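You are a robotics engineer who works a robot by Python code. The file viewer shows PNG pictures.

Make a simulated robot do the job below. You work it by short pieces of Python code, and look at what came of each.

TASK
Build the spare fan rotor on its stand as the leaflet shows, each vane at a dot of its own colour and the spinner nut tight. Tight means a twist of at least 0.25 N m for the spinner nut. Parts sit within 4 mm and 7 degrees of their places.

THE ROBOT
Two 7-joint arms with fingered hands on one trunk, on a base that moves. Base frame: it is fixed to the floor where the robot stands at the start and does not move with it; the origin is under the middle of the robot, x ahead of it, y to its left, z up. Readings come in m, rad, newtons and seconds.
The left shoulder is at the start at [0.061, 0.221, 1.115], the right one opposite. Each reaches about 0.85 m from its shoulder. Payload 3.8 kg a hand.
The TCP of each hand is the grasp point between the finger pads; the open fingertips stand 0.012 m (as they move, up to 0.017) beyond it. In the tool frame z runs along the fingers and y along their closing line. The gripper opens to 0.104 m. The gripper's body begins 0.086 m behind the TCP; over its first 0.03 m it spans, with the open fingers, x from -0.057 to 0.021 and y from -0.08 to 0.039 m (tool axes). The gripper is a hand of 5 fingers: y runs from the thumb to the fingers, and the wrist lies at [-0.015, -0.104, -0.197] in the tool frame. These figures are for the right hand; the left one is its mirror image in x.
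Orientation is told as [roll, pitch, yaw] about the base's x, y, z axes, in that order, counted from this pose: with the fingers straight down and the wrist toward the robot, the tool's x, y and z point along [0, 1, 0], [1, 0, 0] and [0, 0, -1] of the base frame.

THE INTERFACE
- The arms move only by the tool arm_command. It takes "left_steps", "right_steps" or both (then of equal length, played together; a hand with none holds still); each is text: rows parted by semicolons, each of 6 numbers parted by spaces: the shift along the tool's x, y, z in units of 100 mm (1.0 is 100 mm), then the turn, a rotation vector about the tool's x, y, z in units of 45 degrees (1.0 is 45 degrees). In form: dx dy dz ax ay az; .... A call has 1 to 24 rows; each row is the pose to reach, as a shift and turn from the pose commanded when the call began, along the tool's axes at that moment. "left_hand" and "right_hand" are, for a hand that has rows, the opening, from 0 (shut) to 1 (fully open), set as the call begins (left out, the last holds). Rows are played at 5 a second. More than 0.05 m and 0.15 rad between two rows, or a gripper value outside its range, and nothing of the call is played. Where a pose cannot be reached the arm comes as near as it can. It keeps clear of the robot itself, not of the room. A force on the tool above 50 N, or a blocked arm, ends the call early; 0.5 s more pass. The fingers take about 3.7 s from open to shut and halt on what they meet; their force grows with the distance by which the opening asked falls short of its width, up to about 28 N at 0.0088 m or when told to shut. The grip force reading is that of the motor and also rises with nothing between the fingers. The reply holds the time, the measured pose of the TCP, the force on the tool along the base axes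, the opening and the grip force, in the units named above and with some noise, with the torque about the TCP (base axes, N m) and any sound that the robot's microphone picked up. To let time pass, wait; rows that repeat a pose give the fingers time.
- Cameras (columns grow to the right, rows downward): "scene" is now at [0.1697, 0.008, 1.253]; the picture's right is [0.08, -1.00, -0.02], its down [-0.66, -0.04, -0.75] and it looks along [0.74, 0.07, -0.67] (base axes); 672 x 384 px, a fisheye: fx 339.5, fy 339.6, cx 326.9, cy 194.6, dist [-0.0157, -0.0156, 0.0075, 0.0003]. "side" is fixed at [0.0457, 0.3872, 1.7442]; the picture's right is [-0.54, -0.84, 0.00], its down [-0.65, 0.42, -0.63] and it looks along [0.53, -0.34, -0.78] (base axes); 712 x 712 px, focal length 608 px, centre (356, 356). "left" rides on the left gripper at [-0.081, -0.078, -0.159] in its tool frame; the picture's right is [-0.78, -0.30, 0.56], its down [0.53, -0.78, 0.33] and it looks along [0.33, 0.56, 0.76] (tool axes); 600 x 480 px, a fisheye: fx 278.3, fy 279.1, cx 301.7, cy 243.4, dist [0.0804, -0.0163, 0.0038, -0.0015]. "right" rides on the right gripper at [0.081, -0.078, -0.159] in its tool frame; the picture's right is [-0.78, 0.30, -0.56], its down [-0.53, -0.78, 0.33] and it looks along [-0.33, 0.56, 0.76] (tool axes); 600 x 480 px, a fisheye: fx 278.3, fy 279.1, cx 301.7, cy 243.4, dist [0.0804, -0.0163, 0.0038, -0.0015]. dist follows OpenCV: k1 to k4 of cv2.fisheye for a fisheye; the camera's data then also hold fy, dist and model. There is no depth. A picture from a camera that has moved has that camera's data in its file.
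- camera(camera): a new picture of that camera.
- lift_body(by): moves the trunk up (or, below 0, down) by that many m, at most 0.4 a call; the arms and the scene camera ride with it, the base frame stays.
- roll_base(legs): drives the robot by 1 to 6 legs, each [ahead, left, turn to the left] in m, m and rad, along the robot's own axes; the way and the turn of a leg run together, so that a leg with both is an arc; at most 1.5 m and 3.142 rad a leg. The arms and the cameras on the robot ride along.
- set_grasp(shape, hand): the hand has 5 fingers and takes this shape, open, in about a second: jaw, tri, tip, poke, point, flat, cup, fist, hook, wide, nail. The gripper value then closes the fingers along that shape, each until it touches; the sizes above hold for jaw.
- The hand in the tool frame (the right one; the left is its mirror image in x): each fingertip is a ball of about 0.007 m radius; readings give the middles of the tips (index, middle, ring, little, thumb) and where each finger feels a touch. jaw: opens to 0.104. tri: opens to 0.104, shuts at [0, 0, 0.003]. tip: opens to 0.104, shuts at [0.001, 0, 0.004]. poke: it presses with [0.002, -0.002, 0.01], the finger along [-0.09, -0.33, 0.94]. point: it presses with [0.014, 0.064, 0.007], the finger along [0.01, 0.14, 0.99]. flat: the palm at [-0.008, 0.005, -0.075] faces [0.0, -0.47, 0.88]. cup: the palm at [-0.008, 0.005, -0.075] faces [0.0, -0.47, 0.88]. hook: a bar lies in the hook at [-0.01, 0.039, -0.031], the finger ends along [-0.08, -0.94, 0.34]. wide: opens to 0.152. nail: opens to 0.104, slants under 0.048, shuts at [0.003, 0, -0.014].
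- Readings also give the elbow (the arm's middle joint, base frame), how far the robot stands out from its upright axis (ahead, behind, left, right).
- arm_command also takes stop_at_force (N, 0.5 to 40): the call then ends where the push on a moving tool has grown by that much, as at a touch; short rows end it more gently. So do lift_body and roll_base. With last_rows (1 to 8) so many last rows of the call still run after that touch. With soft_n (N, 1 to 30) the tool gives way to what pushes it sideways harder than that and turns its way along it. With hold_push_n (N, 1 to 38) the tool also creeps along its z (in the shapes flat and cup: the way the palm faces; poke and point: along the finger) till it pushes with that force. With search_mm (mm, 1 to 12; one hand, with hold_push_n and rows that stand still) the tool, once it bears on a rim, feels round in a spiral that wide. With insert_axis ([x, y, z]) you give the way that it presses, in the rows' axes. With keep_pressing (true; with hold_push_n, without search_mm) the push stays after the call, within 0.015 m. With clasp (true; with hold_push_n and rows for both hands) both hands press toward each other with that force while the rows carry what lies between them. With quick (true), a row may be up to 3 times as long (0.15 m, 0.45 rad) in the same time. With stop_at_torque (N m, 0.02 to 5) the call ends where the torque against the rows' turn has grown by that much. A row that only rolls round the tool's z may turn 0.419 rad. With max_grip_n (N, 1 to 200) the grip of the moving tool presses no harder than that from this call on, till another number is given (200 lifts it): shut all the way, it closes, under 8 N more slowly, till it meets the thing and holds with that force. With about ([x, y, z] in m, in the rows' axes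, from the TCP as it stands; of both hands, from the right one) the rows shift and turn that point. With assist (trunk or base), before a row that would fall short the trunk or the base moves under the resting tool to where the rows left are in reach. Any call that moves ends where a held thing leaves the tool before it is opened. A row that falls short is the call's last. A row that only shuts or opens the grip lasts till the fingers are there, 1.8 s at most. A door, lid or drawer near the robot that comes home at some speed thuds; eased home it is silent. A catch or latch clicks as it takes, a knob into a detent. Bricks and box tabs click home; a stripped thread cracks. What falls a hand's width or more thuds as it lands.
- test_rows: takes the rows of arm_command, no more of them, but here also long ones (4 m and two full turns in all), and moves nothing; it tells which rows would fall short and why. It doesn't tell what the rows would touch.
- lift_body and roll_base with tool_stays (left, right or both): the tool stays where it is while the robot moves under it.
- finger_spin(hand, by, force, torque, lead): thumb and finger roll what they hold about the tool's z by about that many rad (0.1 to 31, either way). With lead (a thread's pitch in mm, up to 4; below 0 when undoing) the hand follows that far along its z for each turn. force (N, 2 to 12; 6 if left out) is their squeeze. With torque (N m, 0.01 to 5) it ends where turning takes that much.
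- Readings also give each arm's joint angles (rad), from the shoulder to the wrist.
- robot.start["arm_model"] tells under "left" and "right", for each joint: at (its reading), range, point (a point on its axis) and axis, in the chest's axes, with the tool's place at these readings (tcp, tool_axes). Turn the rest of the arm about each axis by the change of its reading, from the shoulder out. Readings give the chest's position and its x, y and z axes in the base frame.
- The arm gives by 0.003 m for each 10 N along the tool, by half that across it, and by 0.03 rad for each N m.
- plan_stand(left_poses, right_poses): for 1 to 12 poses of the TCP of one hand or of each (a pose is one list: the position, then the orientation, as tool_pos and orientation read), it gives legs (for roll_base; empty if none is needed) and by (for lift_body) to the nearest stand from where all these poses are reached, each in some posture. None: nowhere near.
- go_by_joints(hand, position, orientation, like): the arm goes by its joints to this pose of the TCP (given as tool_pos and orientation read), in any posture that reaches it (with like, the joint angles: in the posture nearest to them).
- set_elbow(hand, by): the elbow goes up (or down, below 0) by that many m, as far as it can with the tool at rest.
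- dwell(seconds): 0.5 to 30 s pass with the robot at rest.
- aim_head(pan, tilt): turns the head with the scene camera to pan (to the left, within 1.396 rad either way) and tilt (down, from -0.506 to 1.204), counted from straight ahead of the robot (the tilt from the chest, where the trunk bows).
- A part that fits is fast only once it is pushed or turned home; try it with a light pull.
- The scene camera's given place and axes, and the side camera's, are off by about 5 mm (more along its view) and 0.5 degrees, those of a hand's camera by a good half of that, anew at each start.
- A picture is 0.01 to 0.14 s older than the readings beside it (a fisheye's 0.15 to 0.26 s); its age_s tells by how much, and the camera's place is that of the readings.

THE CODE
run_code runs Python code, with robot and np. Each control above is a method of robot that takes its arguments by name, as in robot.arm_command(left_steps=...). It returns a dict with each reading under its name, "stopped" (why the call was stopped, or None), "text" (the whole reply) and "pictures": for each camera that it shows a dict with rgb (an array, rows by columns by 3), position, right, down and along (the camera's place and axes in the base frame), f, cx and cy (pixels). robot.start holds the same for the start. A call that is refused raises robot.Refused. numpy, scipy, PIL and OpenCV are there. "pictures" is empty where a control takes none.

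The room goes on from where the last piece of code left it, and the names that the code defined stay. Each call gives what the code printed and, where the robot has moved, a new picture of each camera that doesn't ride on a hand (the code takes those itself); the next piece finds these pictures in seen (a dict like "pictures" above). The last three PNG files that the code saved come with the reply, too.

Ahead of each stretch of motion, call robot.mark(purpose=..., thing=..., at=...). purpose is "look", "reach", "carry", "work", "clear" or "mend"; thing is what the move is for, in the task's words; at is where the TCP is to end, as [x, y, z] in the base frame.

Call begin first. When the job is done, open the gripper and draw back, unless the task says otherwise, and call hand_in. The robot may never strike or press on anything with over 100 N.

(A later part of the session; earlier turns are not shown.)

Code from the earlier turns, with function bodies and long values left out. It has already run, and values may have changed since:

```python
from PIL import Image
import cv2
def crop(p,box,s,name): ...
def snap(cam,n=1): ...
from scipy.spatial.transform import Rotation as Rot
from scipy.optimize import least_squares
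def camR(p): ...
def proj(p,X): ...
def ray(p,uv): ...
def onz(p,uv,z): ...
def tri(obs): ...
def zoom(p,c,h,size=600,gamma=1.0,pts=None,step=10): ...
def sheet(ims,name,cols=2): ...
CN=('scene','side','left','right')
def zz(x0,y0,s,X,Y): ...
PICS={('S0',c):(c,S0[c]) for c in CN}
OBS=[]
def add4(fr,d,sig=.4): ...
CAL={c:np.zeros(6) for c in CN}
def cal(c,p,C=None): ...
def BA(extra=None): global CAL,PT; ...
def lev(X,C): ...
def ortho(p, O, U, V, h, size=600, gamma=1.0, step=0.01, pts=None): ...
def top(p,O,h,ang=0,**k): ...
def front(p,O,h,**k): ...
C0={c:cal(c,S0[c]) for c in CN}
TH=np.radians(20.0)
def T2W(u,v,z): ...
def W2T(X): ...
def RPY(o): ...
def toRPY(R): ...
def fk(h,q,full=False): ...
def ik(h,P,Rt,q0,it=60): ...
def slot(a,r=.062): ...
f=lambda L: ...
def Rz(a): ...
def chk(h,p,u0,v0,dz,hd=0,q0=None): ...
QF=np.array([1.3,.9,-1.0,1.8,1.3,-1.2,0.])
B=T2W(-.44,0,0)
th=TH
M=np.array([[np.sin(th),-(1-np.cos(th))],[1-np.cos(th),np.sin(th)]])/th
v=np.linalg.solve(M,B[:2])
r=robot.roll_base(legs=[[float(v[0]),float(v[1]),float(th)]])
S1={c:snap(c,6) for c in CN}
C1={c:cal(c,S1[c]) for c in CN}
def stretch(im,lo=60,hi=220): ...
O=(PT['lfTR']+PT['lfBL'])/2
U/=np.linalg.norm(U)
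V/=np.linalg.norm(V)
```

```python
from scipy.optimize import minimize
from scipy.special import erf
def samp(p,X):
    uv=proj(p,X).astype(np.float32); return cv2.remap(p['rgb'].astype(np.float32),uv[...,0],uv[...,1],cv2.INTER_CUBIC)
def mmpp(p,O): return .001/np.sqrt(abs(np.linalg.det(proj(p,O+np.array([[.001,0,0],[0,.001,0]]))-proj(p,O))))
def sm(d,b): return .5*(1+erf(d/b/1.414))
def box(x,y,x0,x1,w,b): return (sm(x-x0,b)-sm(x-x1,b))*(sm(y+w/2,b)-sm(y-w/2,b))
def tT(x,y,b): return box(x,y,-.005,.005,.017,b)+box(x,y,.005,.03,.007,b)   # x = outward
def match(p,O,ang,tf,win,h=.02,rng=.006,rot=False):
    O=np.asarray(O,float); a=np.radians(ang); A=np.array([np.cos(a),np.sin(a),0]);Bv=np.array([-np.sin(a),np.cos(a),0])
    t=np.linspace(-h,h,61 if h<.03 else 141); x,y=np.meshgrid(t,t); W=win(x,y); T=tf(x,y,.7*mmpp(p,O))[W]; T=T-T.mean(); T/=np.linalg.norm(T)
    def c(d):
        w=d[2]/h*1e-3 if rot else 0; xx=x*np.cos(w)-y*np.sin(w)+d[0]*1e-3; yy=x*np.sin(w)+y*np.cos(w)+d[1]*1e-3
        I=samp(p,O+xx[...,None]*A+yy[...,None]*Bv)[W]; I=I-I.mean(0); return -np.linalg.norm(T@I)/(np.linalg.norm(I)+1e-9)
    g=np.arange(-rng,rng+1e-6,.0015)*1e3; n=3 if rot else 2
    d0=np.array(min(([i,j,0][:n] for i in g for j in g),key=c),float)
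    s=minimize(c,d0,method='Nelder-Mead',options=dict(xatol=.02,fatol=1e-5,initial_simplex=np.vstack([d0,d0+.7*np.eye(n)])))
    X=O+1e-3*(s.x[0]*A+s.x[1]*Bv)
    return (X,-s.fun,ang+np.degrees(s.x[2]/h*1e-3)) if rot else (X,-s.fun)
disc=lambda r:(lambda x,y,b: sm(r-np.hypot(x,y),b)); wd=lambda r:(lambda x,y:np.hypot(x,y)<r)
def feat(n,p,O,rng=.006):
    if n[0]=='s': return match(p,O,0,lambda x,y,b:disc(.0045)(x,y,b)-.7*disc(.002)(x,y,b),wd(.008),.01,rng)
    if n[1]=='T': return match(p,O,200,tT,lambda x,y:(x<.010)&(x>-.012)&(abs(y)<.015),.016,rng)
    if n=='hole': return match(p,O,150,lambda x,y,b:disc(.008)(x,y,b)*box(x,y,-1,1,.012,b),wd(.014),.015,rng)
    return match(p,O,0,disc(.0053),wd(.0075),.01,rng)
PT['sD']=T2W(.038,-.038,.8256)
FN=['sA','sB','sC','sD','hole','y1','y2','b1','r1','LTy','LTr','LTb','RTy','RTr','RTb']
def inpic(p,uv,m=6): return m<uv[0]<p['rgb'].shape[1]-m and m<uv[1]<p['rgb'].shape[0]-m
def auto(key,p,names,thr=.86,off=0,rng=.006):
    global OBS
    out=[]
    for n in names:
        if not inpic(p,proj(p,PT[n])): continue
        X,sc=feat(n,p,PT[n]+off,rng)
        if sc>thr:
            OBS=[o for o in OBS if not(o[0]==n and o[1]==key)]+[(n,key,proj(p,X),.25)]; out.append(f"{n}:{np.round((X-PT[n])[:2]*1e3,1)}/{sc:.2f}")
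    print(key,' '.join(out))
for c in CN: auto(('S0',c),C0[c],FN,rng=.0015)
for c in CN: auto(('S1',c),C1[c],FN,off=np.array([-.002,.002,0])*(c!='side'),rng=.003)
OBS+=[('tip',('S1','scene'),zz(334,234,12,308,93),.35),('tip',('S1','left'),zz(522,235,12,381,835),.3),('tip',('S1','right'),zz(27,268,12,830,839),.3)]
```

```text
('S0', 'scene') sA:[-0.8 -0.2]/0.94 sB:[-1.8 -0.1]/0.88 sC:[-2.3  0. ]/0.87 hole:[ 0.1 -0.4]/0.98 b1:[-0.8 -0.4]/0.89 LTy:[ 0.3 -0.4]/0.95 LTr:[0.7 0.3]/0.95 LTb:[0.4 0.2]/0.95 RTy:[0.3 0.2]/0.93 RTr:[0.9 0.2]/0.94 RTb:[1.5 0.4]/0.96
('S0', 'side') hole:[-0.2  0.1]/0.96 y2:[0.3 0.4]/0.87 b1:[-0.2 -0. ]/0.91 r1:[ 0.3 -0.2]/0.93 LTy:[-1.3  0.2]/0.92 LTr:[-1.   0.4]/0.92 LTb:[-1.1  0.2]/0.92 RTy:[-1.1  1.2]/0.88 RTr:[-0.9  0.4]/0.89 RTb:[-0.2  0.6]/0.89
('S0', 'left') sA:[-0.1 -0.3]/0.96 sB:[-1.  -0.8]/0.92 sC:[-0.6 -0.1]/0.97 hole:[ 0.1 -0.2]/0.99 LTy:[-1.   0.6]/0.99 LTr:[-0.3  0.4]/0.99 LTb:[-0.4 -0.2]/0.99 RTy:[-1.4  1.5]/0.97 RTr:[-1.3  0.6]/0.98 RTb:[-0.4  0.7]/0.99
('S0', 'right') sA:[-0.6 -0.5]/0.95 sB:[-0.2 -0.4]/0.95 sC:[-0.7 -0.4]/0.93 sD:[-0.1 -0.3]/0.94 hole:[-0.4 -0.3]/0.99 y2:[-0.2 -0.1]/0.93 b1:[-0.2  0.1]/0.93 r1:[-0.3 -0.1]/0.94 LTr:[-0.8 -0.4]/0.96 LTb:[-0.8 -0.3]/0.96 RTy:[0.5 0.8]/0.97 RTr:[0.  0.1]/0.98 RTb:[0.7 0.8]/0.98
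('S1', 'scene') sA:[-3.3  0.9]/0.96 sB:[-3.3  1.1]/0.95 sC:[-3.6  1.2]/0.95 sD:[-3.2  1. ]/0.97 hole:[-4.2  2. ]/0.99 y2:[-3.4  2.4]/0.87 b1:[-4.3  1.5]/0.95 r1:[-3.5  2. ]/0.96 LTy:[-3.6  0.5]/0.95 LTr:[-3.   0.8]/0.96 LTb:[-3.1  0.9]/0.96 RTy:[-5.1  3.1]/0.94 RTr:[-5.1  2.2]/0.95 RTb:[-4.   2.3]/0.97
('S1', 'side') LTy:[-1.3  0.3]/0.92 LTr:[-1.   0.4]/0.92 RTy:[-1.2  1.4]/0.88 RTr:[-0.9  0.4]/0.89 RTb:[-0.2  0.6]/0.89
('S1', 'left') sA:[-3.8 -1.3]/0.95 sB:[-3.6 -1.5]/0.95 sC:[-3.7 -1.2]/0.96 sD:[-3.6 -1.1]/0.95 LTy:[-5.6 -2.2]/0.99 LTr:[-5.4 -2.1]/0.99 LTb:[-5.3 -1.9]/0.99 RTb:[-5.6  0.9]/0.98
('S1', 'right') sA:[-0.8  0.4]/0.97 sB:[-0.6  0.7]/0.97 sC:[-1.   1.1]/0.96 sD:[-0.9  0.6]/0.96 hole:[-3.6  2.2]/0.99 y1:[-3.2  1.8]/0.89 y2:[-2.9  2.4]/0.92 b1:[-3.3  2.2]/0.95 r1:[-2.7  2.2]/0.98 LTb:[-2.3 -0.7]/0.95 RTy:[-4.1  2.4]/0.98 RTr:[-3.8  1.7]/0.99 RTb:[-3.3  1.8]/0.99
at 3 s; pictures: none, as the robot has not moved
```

```python
from scipy.sparse import lil_matrix
OFF=np.zeros(3); PE={}
def cal(c,p,C=None,key=None,off=None,pe=None):
    v=(C or CAL)[c].copy()
    if pe is None: pe=PE.get(key)
    if pe is not None: v=v+pe
    R=camR(p); q=dict(p); pos=p['position']+R@v[:3]; R2=R@cv2.Rodrigues(v[3:])[0]
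    if c=='side' or (key and key[0]=='S0'):
        o=OFF if off is None else off; Ro=cv2.Rodrigues(np.array([0,0,o[2]]))[0]; b=np.array([.27,-.14,0]); pos=b+Ro@(pos-b)+[o[0],o[1],0]; R2=Ro@R2
    q['position']=pos; q['right'],q['down'],q['along']=R2.T; return q
def BA(extra=None):
    global CAL,PT,OFF,PE
    names=sorted({o[0] for o in OBS if sum(1 for k in OBS if k[0]==o[0])>1})
    X0=[PT[n] if n in PT else tri([(cal(*PICS[o[1]],key=o[1]),o[2]) for o in OBS if o[0]==n])[0] for n in names]
    keys=sorted({o[1] for o in OBS if o[0] in names}); nk=len(keys)
    grp={k:[o for o in OBS if o[1]==k and o[0] in names] for k in keys}
    G={k:(np.array([names.index(o[0]) for o in g]),np.array([o[2] for o in g]),np.array([o[3] for o in g])[:,None]) for k,g in grp.items()}
    def f(x):
        C={c:x[6*i:6*i+6] for i,c in enumerate(CN)}; off=x[24:27]; pe=x[27:27+6*nk].reshape(-1,6); XX=x[27+6*nk:].reshape(-1,3); r=[]
        for j,k in enumerate(keys):
            idx,uv,sg=G[k]; p=cal(*PICS[k],C,k,off,pe[j]); r.append(((proj(p,XX[idx])-uv)/sg).ravel())
            r.append(pe[j]/np.array([.0003]*3+[.001]*3)*(10 if k[1]=='side' else 1))
        for c in CN:
            s=np.array([.004,.004,.007,.007,.007,.007])*(1 if c in('scene','side') else .5); r.append(C[c]/s)
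        r.append(off/.01)
        if extra: r.append(extra(dict(zip(names,XX)),C))
        return np.concatenate(r)
    s=least_squares(f,np.concatenate([np.concatenate([CAL[c] for c in CN]),OFF,np.concatenate([PE.get(k,np.zeros(6)) for k in keys]),np.ravel(X0)]),x_scale=.001,loss='soft_l1',f_scale=2,max_nfev=12)
    CAL={c:s.x[6*i:6*i+6] for i,c in enumerate(CN)}; OFF=s.x[24:27]; PE=dict(zip(keys,s.x[27:27+6*nk].reshape(-1,6))); PT.update(zip(names,s.x[27+6*nk:].reshape(-1,3)))
    sd=np.sqrt(np.diag(np.linalg.inv(s.jac.T@s.jac)))
    print('rms',np.sqrt(np.mean(s.fun**2)),'max',abs(s.fun).max(),'off',OFF)
    for i,c in enumerate(CN): print(c,np.round(CAL[c]*1e3,1),np.round(sd[6*i:6*i+6]*1e3,1))
    return s
s=BA(lev)
for k in PE: print(k,np.round(PE[k]*1e3,1))
ST=np.mean([PT[n] for n in('sA','sB','sC','sD')],0)*[1,1,0]
d=PT['LTy']+PT['LTr']+PT['LTb']-PT['RTy']-PT['RTr']-PT['RTb']; TH=np.arctan2(d[1],d[0])-np.pi/2
Ut=np.array([np.cos(TH),np.sin(TH),0]);Vt=np.array([-np.sin(TH),np.cos(TH),0]);print(ST,np.degrees(TH))
for n in PT: print(n,W2T(PT[n]))
C1={c:cal(c,S1[c],key=('S1',c)) for c in CN}
LAST=r
def pose(h,r=None):
    r=r or LAST; return np.array(r[h+'_tool_pos']),RPY(r[h+'_orientation'])
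def ball(p,c,rad=.007,n=24):
    d=c-p['position'];d/=np.linalg.norm(d);a=np.cross(d,[1,0,0]);a/=np.linalg.norm(a);b=np.cross(d,a);t=np.linspace(0,6.283,n)[:,None]
    return np.r_[[c],c+rad*(a*np.cos(t)+b*np.sin(t))]
ims=[]
for h in('left','right'):
    P_,R_=pose(h); tips=P_+np.array(LAST[h+'_fingertips'])@R_.T
    for i in(0,4): ims.append(zoom(C1[h],proj(C1[h],tips[i]),30,pts=proj(C1[h],np.vstack([ball(C1[h],t) for t in tips]))))
sheet(ims,'a.png')
print([robot.camera(camera='right')['pictures']['right']['position'] for i in range(4)])
```

```text
rms 0.49350659286655274 max 2.4711903173325567 off [-0.0002 -0.0002  0.    ]
scene [ 1.1 -0.8  4.7 -1.7 -4.7 -1.5] [1.7 2.3 2.2 1.9 2.1 1.8]
side [-0.8  0.9  4.8 -5.9  5.1  1.6] [2.7 2.4 4.7 1.9 2.4 2.2]
left [ 0.6  3.  -1.9 -0.7  8.6  1.3] [1.6 1.8 2.3 2.  2.4 2. ]
right [ 1.8 -1.6  0.8  1.2 -4.5  1.6] [1.9 1.6 2.4 1.9 1.9 2. ]
('S0', 'left') [ 0.2  0.1  0.  -1.1  1.6  0.3]
('S0', 'right') [ 0.  -0.1  0.1  0.2  0.3  0.4]
('S0', 'scene') [-0.1 -0.   0.  -0.3 -0.2  0. ]
('S0', 'side') [ 0.  0. -0. -0.  0.  0.]
('S1', 'left') [-0.2 -0.1 -0.   1.  -0.9 -0.2]
('S1', 'right') [ 0.   0.1 -0.1 -0.1 -0.6 -0.2]
('S1', 'scene') [ 0.1  0.  -0.   0.2  0.1 -0. ]
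('S1', 'side') [-0. -0.  0.  0. -0. -0.]
[0.6811 0.008  0.    ] 19.795712125154452
LTb [0.151  0.2567 0.8663]
LTr [0.1509 0.3322 0.8664]
LTy [0.1508 0.4077 0.8663]
Lbl [0.1743 0.4332 0.8662]
Lbr [0.175  0.2312 0.8661]
Lfl [0.1374 0.4325 0.8661]
Lfr [0.1371 0.2313 0.8659]
RTb [ 0.1509 -0.2559  0.8664]
RTr [ 0.151  -0.3314  0.8663]
RTy [ 0.1509 -0.4068  0.8663]
Rbl [ 0.1744 -0.2302  0.8663]
Rbr [ 0.1743 -0.4313  0.8661]
Rfl [ 0.1395 -0.2304  0.866 ]
b1 [-0.0929 -0.3866  0.8446]
hole [-0.102  -0.4122  0.8584]
lfBL [0.2147 0.0851 0.8188]
lfTL [0.3653 0.0846 1.0808]
lfTR [ 0.3655 -0.3378  1.081 ]
r1 [-0.1196 -0.3912  0.8447]
sA [0.0378 0.0379 0.8274]
sB [-0.0379  0.0377  0.8273]
sC [-0.0378 -0.0379  0.8272]
tip [ 0.0007 -0.0001  0.9427]
y1 [-0.0752 -0.407   0.8447]
y2 [-0.1289 -0.4167  0.8447]
sD [ 0.0379 -0.0377  0.8273]
[array([ 0.717 , -0.126 ,  1.3612]), array([ 0.717 , -0.126 ,  1.3612]), array([ 0.717 , -0.126 ,  1.3612]), array([ 0.717 , -0.126 ,  1.3612])]
at 3 s; pictures: a.png
```

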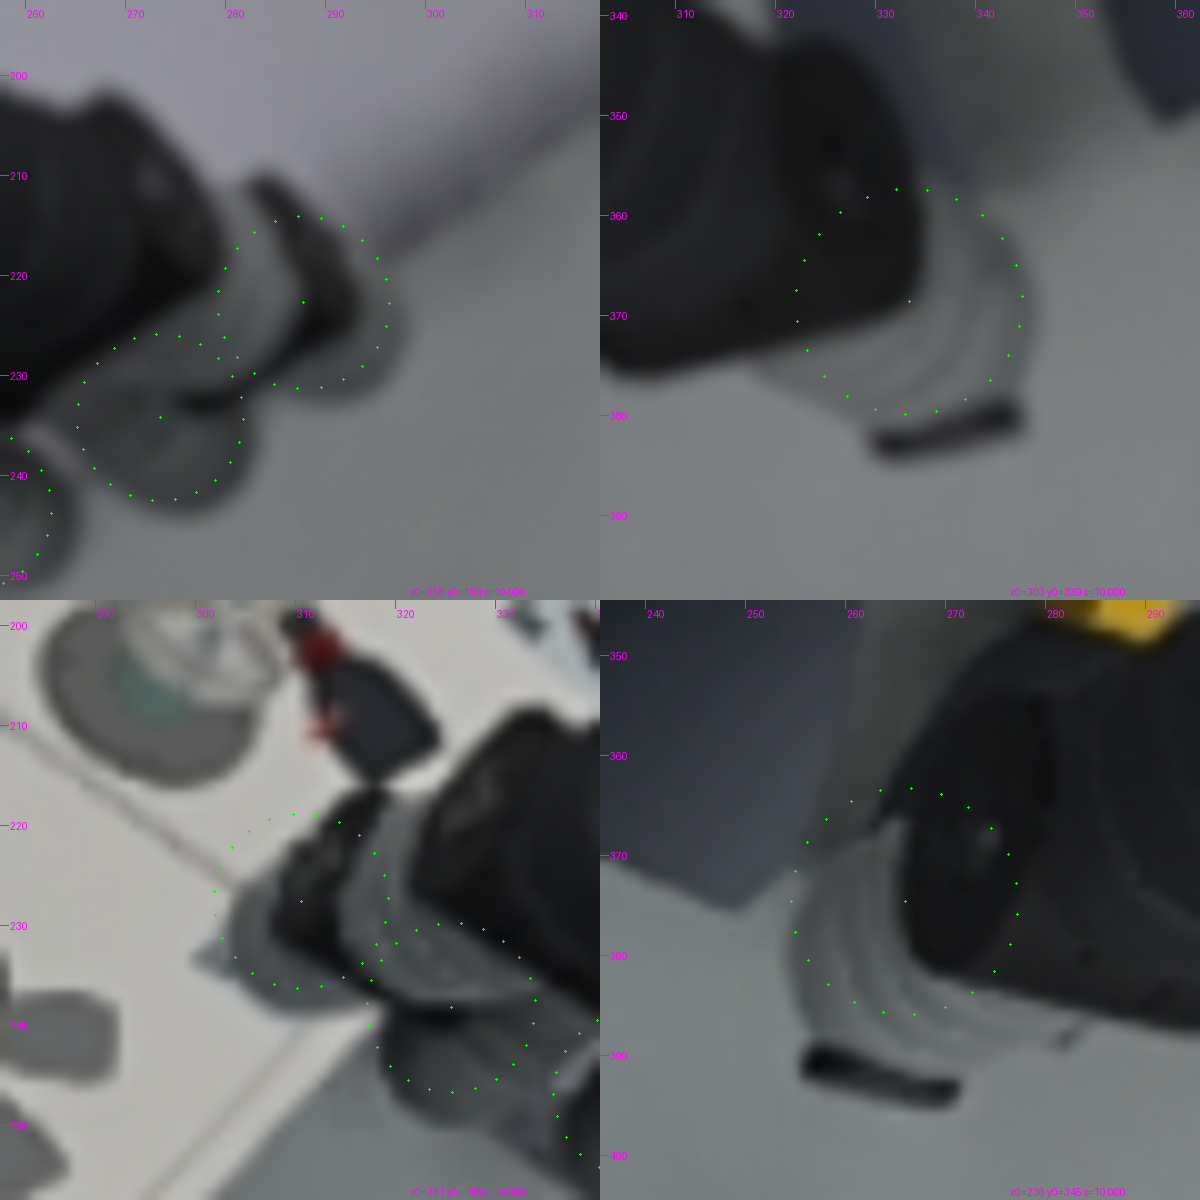

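```python
from scipy.spatial.transform import Slerp
KN=[]
for h,ds in(('left',{0:(1.3,1.3),1:(1,1.3),4:(.7,1.5)}),('right',{0:(.8,3),1:(.7,3.7),4:(-.3,4)})):
    P_,R_=pose(h); tips=P_+np.array(LAST[h+'_fingertips'])@R_.T
    for i,dd in ds.items(): KN.append((h,S1[h],tips[i],proj(C1[h],tips[i])+dd,1.2))
def lev2(X,C):
    r=list(lev(X,C))
    for c,p,P_,uv,sg in KN: r+=list((proj(cal(c,p,C),P_)-uv)/sg)
    r+=list((np.mean([X[n] for n in('sA','sB','sC','sD')],0)-X['tip'])[:2]/.0001)
    return np.array(r)
def YT(deg): return RPY([0,0,TH+np.radians(deg)])
def rowstr(P0,Ra,PL):
    return '; '.join(' '.join(f'{x:.5f}' for x in np.r_[Ra.T@(P-P0)*10,Rot.from_matrix(Ra.T@R).as_rotvec()/(np.pi/4)]) for P,R in PL)
def path(h,W,v=.04,w=.13,blend=.03,ease=True,n=None,start=None):
    P0,Ra=start or pose(h); W=[(P0,Ra)]+[(np.asarray(P,float),R) for P,R in W]
    seg=[max(np.linalg.norm(b[0]-a[0])/v,Rot.from_matrix(a[1].T@b[1]).magnitude()/w,1e-3) for a,b in zip(W,W[1:])]
    s=np.r_[0,np.cumsum(seg)]; t=np.linspace(0,s[-1],801)
    Pp=np.stack([np.interp(t,s,[a[0][i] for a in W]) for i in range(3)],1); Q=Slerp(s,Rot.from_matrix([a[1] for a in W]))(np.clip(t,0,s[-1])).as_quat()
    for i in range(1,len(Q)):
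        if Q[i]@Q[i-1]<0: Q[i]*=-1
    A=np.c_[Pp,Q]; k=min(int(blend/v/s[-1]*800),399)
    if len(W)>2 and k>0:
        E=np.r_[2*A[0]-A[k:0:-1],A,2*A[-1]-A[-2:-k-2:-1]]; A=np.stack([np.convolve(E[:,i],np.ones(2*k+1)/(2*k+1),'valid') for i in range(7)],1)
    if n is None: n=int(np.ceil(s[-1]+(1.6 if ease and s[-1]>1 else 0)))
    wt=np.ones(n)
    if ease and n>=3: wt[0]=.5; wt[-1]=.3
    if ease and n>=5: wt[-2]=.7; wt[1]=.9
    u=np.cumsum(wt)/wt.sum()*s[-1]
    A=np.stack([np.interp(u,t,A[:,i]) for i in range(7)],1)
    return [(a[:3],Rot.from_quat(a[3:]).as_matrix()) for a in A]
def show(h,r=None):
    r=r or LAST; P,R=pose(h,r); o=np.degrees(toRPY(Rz(-TH)@R))
    print(f"[{h}] t={r['t']} stop={r['stopped']} T={W2T(P)} rpyT={np.round(o,2)} F={r[h+'_force']} M={r[h+'_ft_torque']} open={r[h+'_opening']} grip={r[h+'_finger_force']} q={r[h+'_joint angles']}")
    ex={k:v for k,v in r.items() if k not in robot.start}
    if ex: print('   ',ex)
def play(h,PL,hand=None,**k):
    global LAST
    a={h+'_steps':rowstr(*pose(h),PL)}
    if hand is not None: a[h+'_hand']=float(hand)
    LAST=robot.arm_command(**a,**k); show(h); return LAST
def move(h,W,hand=None,v=.04,w=.13,blend=.03,hold=0,ease=True,n=None,**k):
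    PL=path(h,W,v,w,blend,ease,n); return play(h,PL+[PL[-1]]*hold,hand,**k)
def test(h,W):
    print(robot.test_rows(**{h+'_steps':rowstr(*pose(h),W)})['text'])
def wp(u,v,z,y): return (T2W(u,v,z),YT(y))
for vv in(.256,.332,.408):
    test('left',[wp(.08,vv,1.0,-45),wp(.128,vv,.92,-90),wp(.128,vv,.86,-90)])
    test('left',[wp(.08,vv,1.0,45),wp(.128,vv,.92,90),wp(.128,vv,.86,90)])
for a,y in((-90,0),(-30,60),(-150,-60),(90,0),(30,-60),(150,60)):
    test('left',[wp(*slot(a),.96,y),wp(*slot(a),.9,y)])
```

```text
every row is in reach
left fingertips at the last pose, as now bent (base frame): [[0.727, 0.236, 0.857], [0.744, 0.241, 0.856], [0.76, 0.245, 0.86], [0.773, 0.253, 0.879], [0.693, 0.348, 0.858]]
every row is in reach
left fingertips at the last pose, as now bent (base frame): [[0.699, 0.349, 0.857], [0.683, 0.344, 0.856], [0.667, 0.339, 0.86], [0.653, 0.331, 0.879], [0.733, 0.237, 0.858]]
every row is in reach
left fingertips at the last pose, as now bent (base frame): [[0.702, 0.307, 0.857], [0.718, 0.312, 0.856], [0.734, 0.317, 0.86], [0.747, 0.325, 0.879], [0.668, 0.419, 0.858]]
every row is in reach
left fingertips at the last pose, as now bent (base frame): [[0.674, 0.42, 0.857], [0.657, 0.416, 0.856], [0.641, 0.411, 0.86], [0.628, 0.403, 0.879], [0.707, 0.308, 0.858]]
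every row is in reach
left fingertips at the last pose, as now bent (base frame): [[0.676, 0.379, 0.857], [0.692, 0.384, 0.856], [0.708, 0.388, 0.86], [0.721, 0.396, 0.879], [0.642, 0.491, 0.858]]
every row is in reach
left fingertips at the last pose, as now bent (base frame): [[0.648, 0.492, 0.857], [0.631, 0.487, 0.856], [0.615, 0.482, 0.86], [0.602, 0.474, 0.879], [0.682, 0.38, 0.858]]
every row is in reach
left fingertips at the last pose, as now bent (base frame): [[0.757, -0.036, 0.897], [0.752, -0.02, 0.896], [0.747, -0.004, 0.9], [0.74, 0.01, 0.919], [0.645, -0.07, 0.898]]
every row is in reach
left fingertips at the last pose, as now bent (base frame): [[0.757, 0.053, 0.897], [0.74, 0.057, 0.896], [0.724, 0.061, 0.9], [0.708, 0.061, 0.919], [0.73, -0.061, 0.898]]
every row is in reach
left fingertips at the last pose, as now bent (base frame): [[0.68, -0.081, 0.897], [0.692, -0.069, 0.896], [0.703, -0.057, 0.9], [0.711, -0.043, 0.919], [0.594, -0.001, 0.898]]
every row is in reach
left fingertips at the last pose, as now bent (base frame): [[0.715, 0.08, 0.897], [0.71, 0.097, 0.896], [0.705, 0.113, 0.9], [0.697, 0.126, 0.919], [0.603, 0.046, 0.898]]
every row is in reach
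left fingertips at the last pose, as now bent (base frame): [[0.76, 0.013, 0.897], [0.772, 0.026, 0.896], [0.783, 0.038, 0.9], [0.791, 0.052, 0.919], [0.674, 0.094, 0.898]]
every row is in reach
left fingertips at the last pose, as now bent (base frame): [[0.635, 0.075, 0.897], [0.618, 0.079, 0.896], [0.602, 0.083, 0.9], [0.586, 0.083, 0.919], [0.608, -0.039, 0.898]]
at 3 s; pictures: scene, side
```

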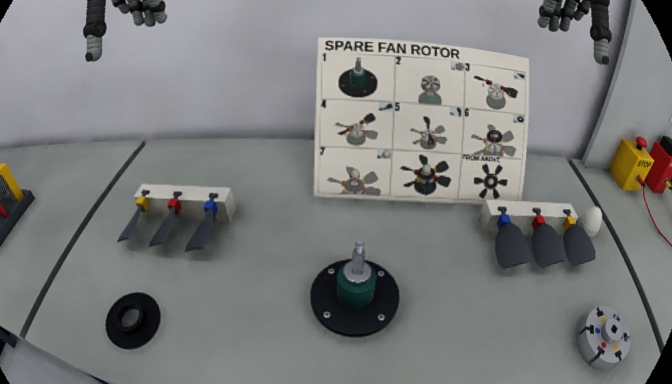

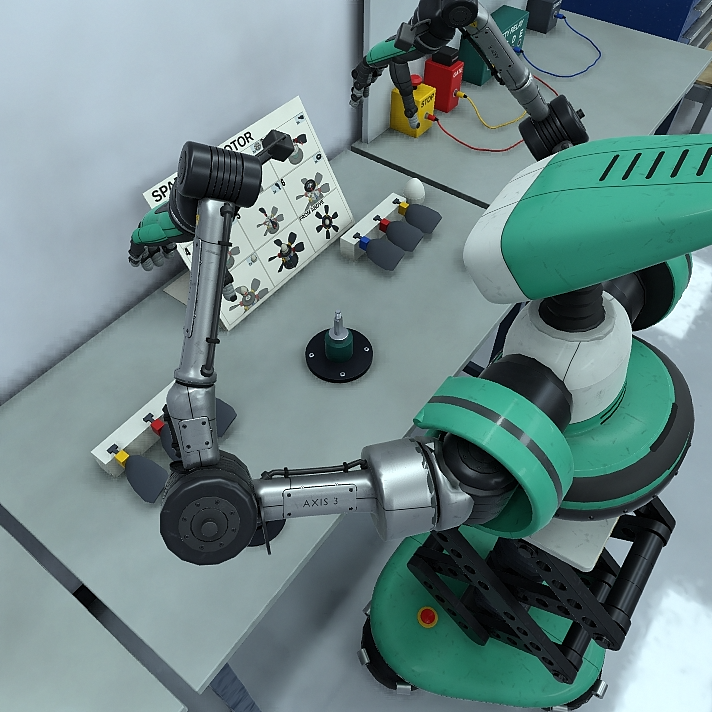

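```python
def test(h,W):
    print([l for l in robot.test_rows(**{h+'_steps':rowstr(*pose(h),W)})['text'].split('\n') if 'fingertips' not in l])
for y in(-30,-10,10,40,60):
    print(y,end=' ');test('right',[wp(-.102,-.412,.95,y),wp(-.102,-.412,.855,y),wp(-.102,-.412,.95,y),wp(0,0,1.0,y-40),wp(0,0,.92,y-40)])
for vv,a,y in((-.332,-90,0),(-.408,-30,60),(-.256,-150,-60)):
    test('right',[wp(.08,vv,1.0,-45),wp(.128,vv,.92,-90),wp(.128,vv,.86,-90),wp(.128,vv,.95,-90),wp(.05,-.2,.97,(y-90)/2),wp(*slot(a),.96,y),wp(*slot(a),.9,y)])
```

```text
-30 ['right hand would fall short: row 1, 2, 3, 4, 5 (row 1: joint 4 at its end (1 is at the shoulder); short by 0.057 m and 0.087 rad; another posture of the arm reaches the last pose; with assist the robot looks for a place from which the rows are in reach)']
-10 ['right hand would fall short: row 4, 5 (row 4: joint 4 at its end (1 is at the shoulder); short by 0.42 m and 0.698 rad; another posture of the arm reaches the last pose; with assist the robot looks for a place from which the rows are in reach)']
10 ['right hand would fall short: row 1, 2, 3, 4, 5 (row 1: joint 7 at its end (1 is at the shoulder); short by 0.038 m and 0.017 rad; another posture of the arm reaches the last pose; with assist the robot looks for a place from which the rows are in reach)']
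40 ['right hand would fall short: row 1, 2, 3, 4 (row 1: joint 7 at its end (1 is at the shoulder); short by 0.158 m and 0.297 rad; another posture of the arm reaches the last pose; with assist the robot looks for a place from which the rows are in reach)']
60 ['right hand would fall short: row 1, 2, 3, 4 (row 1: joint 7 at its end (1 is at the shoulder); short by 0.198 m and 0.576 rad; another posture of the arm reaches the last pose; with assist the robot looks for a place from which the rows are in reach)']
['every row is in reach']
['right hand would fall short: row 7 (row 7: joint 7 at its end (1 is at the shoulder); short by 0.061 m and 0.035 rad; another posture of the arm reaches the last pose; with assist the robot looks for a place from which the rows are in reach)']
['every row is in reach']
at 3 s; pictures: scene, side
```

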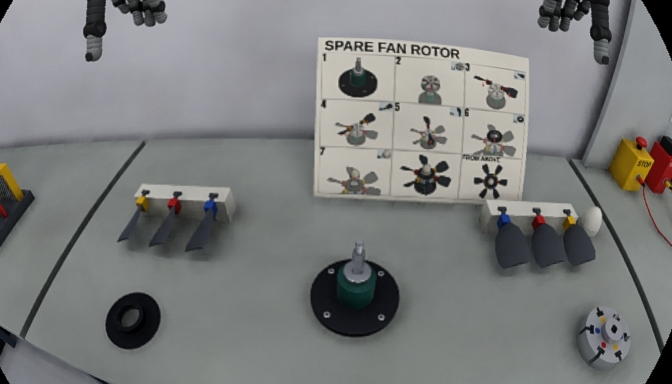

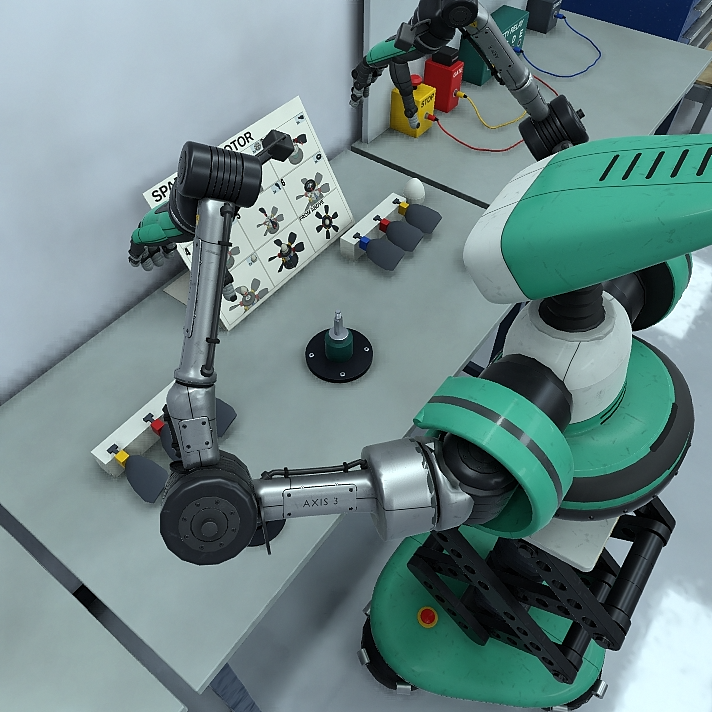

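```python
def chest(r=None):
    r=r or LAST; return np.array(r['chest position']),np.array(r['chest axes']).T
def ikw(h,P,R,q0):
    cp,ca=chest(); return ik(h,ca.T@(P-cp),ca.T@R,q0)
cp,ca=chest(); qa=np.array(LAST['right_joint angles'])
for y in(20,40,70):
    q,e,m,_=ikw('right',*wp(-.102,-.412,.97,y),QF); print(y,np.round(q,2),e,m)
    for t in np.linspace(0,1,7):
        p,R,pts,_=fk('right',qa+(q-qa)*t,True); print('   ',np.round(W2T(cp+ca@p),2),np.round(W2T(cp+ca@(p+R@[.081,-.078,-.159])),2),np.round(W2T(cp+ca@pts[5]),2))
```

```text
20 [ 1.61  2.21 -1.3   2.31  1.9  -1.01 -0.28] 4.47545209131181e-16 0.20098622196584692
    [ 0.07 -0.22  1.2 ] [-0.01 -0.14  1.36] [-0.04 -0.23  1.4 ]
    [ 0.02 -0.13  1.2 ] [-0.02 -0.18  1.39] [-0.04 -0.28  1.36]
    [-0.02 -0.11  1.29] [ 0.01 -0.27  1.39] [-0.05 -0.33  1.32]
    [ 0.03 -0.2   1.38] [ 0.03 -0.38  1.31] [-0.07 -0.37  1.28]
    [ 0.1  -0.36  1.31] [-0.02 -0.43  1.18] [-0.1  -0.41  1.24]
    [ 0.06 -0.46  1.12] [-0.12 -0.4   1.1 ] [-0.14 -0.44  1.2 ]
    [-0.1  -0.41  0.97] [-0.2  -0.36  1.13] [-0.2  -0.46  1.17]
40 [ 1.65  2.12 -1.34  2.18  2.1  -1.15 -0.7 ] 2.237726045655905e-16 0.3376983112982721
    [ 0.07 -0.22  1.2 ] [-0.01 -0.14  1.36] [-0.04 -0.23  1.4 ]
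    [ 0.02 -0.13  1.21] [-0.02 -0.18  1.39] [-0.03 -0.28  1.36]
    [-0.01 -0.11  1.31] [ 0.01 -0.28  1.4 ] [-0.04 -0.33  1.32]
    [ 0.05 -0.22  1.4 ] [ 0.04 -0.4   1.33] [-0.05 -0.38  1.28]
    [ 0.13 -0.4   1.31] [-0.   -0.46  1.18] [-0.08 -0.42  1.24]
    [ 0.07 -0.48  1.1 ] [-0.12 -0.44  1.1 ] [-0.12 -0.46  1.2 ]
    [-0.1  -0.41  0.97] [-0.21 -0.4   1.13] [-0.17 -0.49  1.17]
70 [ 1.54  1.95 -1.26  1.98  2.29 -1.4  -1.21] 9.614813431917819e-17 0.533760023790443
    [ 0.07 -0.22  1.2 ] [-0.01 -0.14  1.36] [-0.04 -0.23  1.4 ]
    [ 0.03 -0.12  1.22] [-0.02 -0.18  1.39] [-0.02 -0.28  1.36]
    [ 0.01 -0.11  1.34] [ 0.02 -0.29  1.41] [-0.02 -0.33  1.32]
    [ 0.09 -0.25  1.41] [ 0.06 -0.42  1.33] [-0.03 -0.38  1.28]
    [ 0.17 -0.43  1.28] [ 0.02 -0.49  1.18] [-0.05 -0.43  1.24]
    [ 0.09 -0.49  1.06] [-0.1  -0.48  1.09] [-0.08 -0.48  1.2 ]
    [-0.1  -0.41  0.97] [-0.2  -0.46  1.13] [-0.12 -0.52  1.17]
at 3 s; pictures: none, as the robot has not moved
```

```python
robot.mark(purpose='reach',thing='hub',at=list(T2W(-.102,-.412,.857)))
LAST=robot.set_grasp(shape='tri',hand='right'); print(LAST['right_fingertips'])
P_,R_=wp(-.102,-.412,.95,70); q,e,m,_=ikw('right',P_,R_,QF)
try:
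    LAST=robot.go_by_joints(hand='right',position=list(P_),orientation=list(toRPY(R_)),like=list(q)); show('right')
except robot.Refused as ex: print('refused',ex)
S2={c:snap(c,4) for c in CN}
crop(S2['right'],(0,0,600,480),2,'a.png')
```

```text
[[0.0084, 0.0587, 0.0032], [-0.0096, 0.0593, 0.0036], [-0.0252, -0.0063, -0.0518], [-0.0363, -0.009, -0.0558], [-0.0003, -0.0583, 0.0026]]
[right] t=9.9 stop=None T=[-0.1024 -0.4112  0.9506] rpyT=[-0.11  0.06 69.93] F=[-0.1, 0.7, 1.1] M=[0.0, -0.05, 0.0] open=0.102 grip=0.1 q=[1.475, 1.958, -1.279, 1.984, 2.288, -1.332, -1.258]
at 10 s; pictures: scene, side, a.png
```

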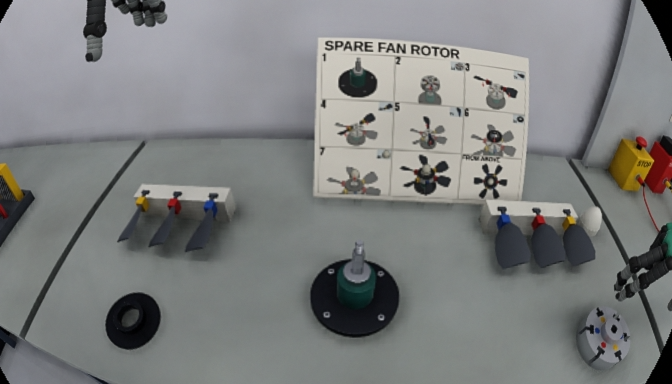

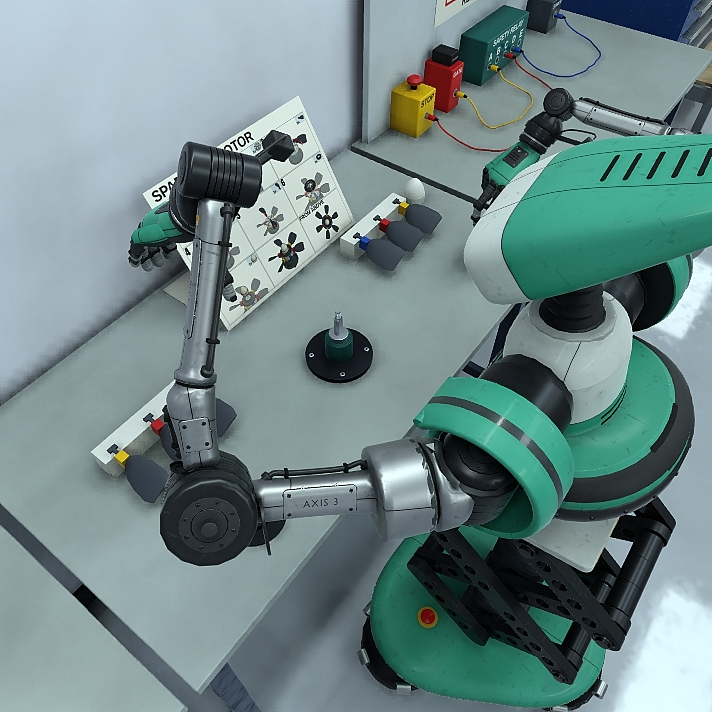

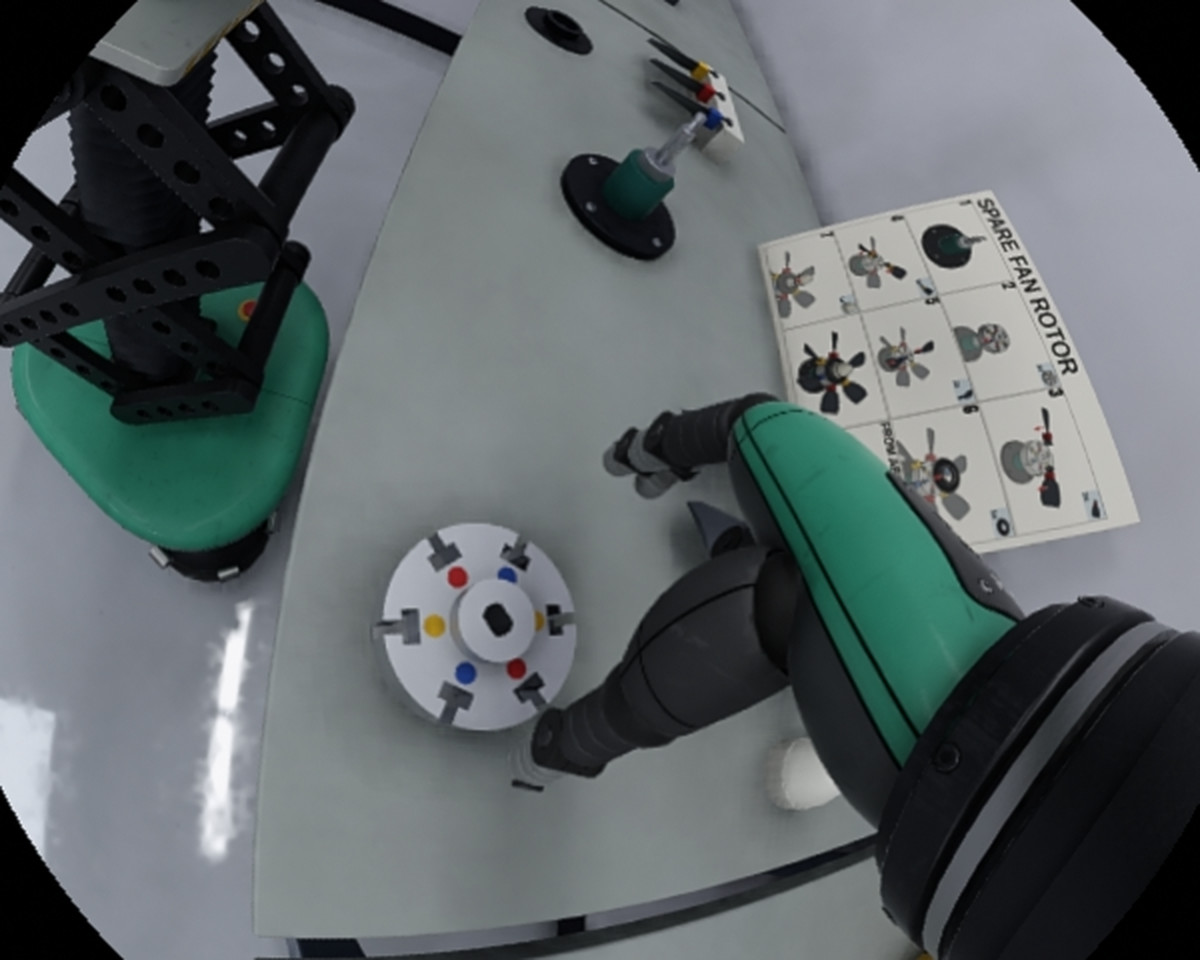

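```python
def reframe(pr=True):
    global ST,TH,Ut,Vt
    ST=np.mean([PT[n] for n in('sA','sB','sC','sD')],0)*[1,1,0]
    d=PT['LTy']+PT['LTr']+PT['LTb']-PT['RTy']-PT['RTr']-PT['RTb']; TH=np.arctan2(d[1],d[0])-np.pi/2
    Ut=np.array([np.cos(TH),np.sin(TH),0]);Vt=np.array([-np.sin(TH),np.cos(TH),0]);print(ST,np.degrees(TH))
    if pr: print('; '.join(f'{n} {W2T(PT[n])}' for n in PT))
PICS[('S2','right')]=('right',S2['right']); p=cal('right',S2['right'])
auto(('S2','right'),p,['hole','y2','r1','sB','sC','sD'],thr=.8,rng=.0045)
OBS+=[('lfTL',('S2','right'),np.array([991/2-.5,190/2-.5]),.7),('lfTR',('S2','right'),np.array([1140/2-.5,521/2-.5]),.7),('lfBL',('S2','right'),np.array([758/2-.5,245/2-.5]),.7)]
s=BA(lev2); reframe()
for k in PE: print(k,np.round(PE[k]*1e3,1))
p=cal('right',S2['right'],key=('S2','right'))
HC=(PT['y1']+PT['y2'])/2
P_,R_=pose('right'); tips=P_+np.array(LAST['right_fingertips'])@R_.T
sheet([top(p,HC,.06),top(p,PT['hole'],.03),top(p,HC+.042*np.array([np.cos(np.radians(210)),np.sin(np.radians(210)),0]),.015,30,step=.005),front(p,T2W(0,0,.88),.08)],'a.png')
sheet([zoom(p,proj(p,tips[i]),30,pts=proj(p,np.vstack([ball(p,t) for t in tips]))) for i in(0,4)]+[zoom(p,(345,45),35)],'b.png')
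```

```text
('S2', 'right') hole:[-1.3  4.4]/0.99 y2:[-1.4  3.9]/0.97 r1:[-1.6  4.2]/0.98 sB:[-2.9  2.5]/0.90 sC:[-3.3  2.8]/0.86 sD:[-3.2  3.1]/0.91
rms 0.5862956808928789 max 3.01460721224203 off [0.0001 0.0011 0.0003]
scene [-1.1 -3.2  4.6 -1.3 -1.8  1.1] [1.  1.1 1.  1.7 1.7 1.3]
side [-2.5 -0.7  6.3 -5.7  6.7  5. ] [2.4 2.  1.7 1.7 2.  1.6]
left [-0.5  2.3 -2.5  1.8  8.5  4.1] [0.6 0.6 1.1 1.9 1.9 1.3]
right [ 1.3 -3.1 -1.  -1.1 -2.4  5.3] [0.6 0.7 1.  1.3 1.5 1.4]
[0.6809 0.0095 0.    ] 19.569990443628566
LTb [0.1503 0.2557 0.8699]; LTr [0.1502 0.3309 0.87  ]; LTy [0.15   0.4061 0.8699]; Lbl [0.1734 0.4315 0.8698]; Lbr [0.1742 0.2302 0.8697]; Lfl [0.1366 0.4308 0.8698]; Lfr [0.1364 0.2304 0.8695]; RTb [ 0.1501 -0.2548  0.8701]; RTr [ 0.1503 -0.3299  0.87  ]; RTy [ 0.1501 -0.4049  0.87  ]; Rbl [ 0.1736 -0.2292  0.8699]; Rbr [ 0.1736 -0.4294  0.8697]; Rfl [ 0.1389 -0.2294  0.8696]; b1 [-0.0926 -0.3848  0.8484]; hole [-0.1017 -0.41    0.8624]; lfBL [0.2126 0.0849 0.8236]; lfTL [0.363  0.0846 1.0839]; lfTR [ 0.3625 -0.3353  1.0845]; r1 [-0.1192 -0.3892  0.8486]; sA [0.0377 0.0377 0.831 ]; sB [-0.0377  0.0375  0.8308]; sC [-0.0377 -0.0377  0.8308]; tip [ 0.0001 -0.      0.9465]; y1 [-0.075  -0.4051  0.8485]; y2 [-0.1285 -0.4148  0.8485]; sD [ 0.0377 -0.0375  0.8309]
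('S0', 'left') [ 0.2  0.1  0.  -0.9  1.9  0.3]
('S0', 'right') [-0.1 -0.   0.1  0.1 -0.5 -0.1]
('S0', 'scene') [-0.  -0.1  0.1 -0.2 -0.   0.1]
('S0', 'side') [ 0.  0. -0. -0.  0.  0.]
('S1', 'left') [-0.3 -0.  -0.1  0.9 -1.1  0. ]
('S1', 'right') [-0.1  0.2 -0.2 -0.2 -1.8 -0.5]
('S1', 'scene') [ 0.   0.  -0.   0.2 -0.  -0. ]
('S1', 'side') [-0. -0.  0.  0. -0. -0.]
('S2', 'right') [ 0.3  0.2 -0.  -1.   3.   1.3]
at 10 s; pictures: a.png, b.png
```

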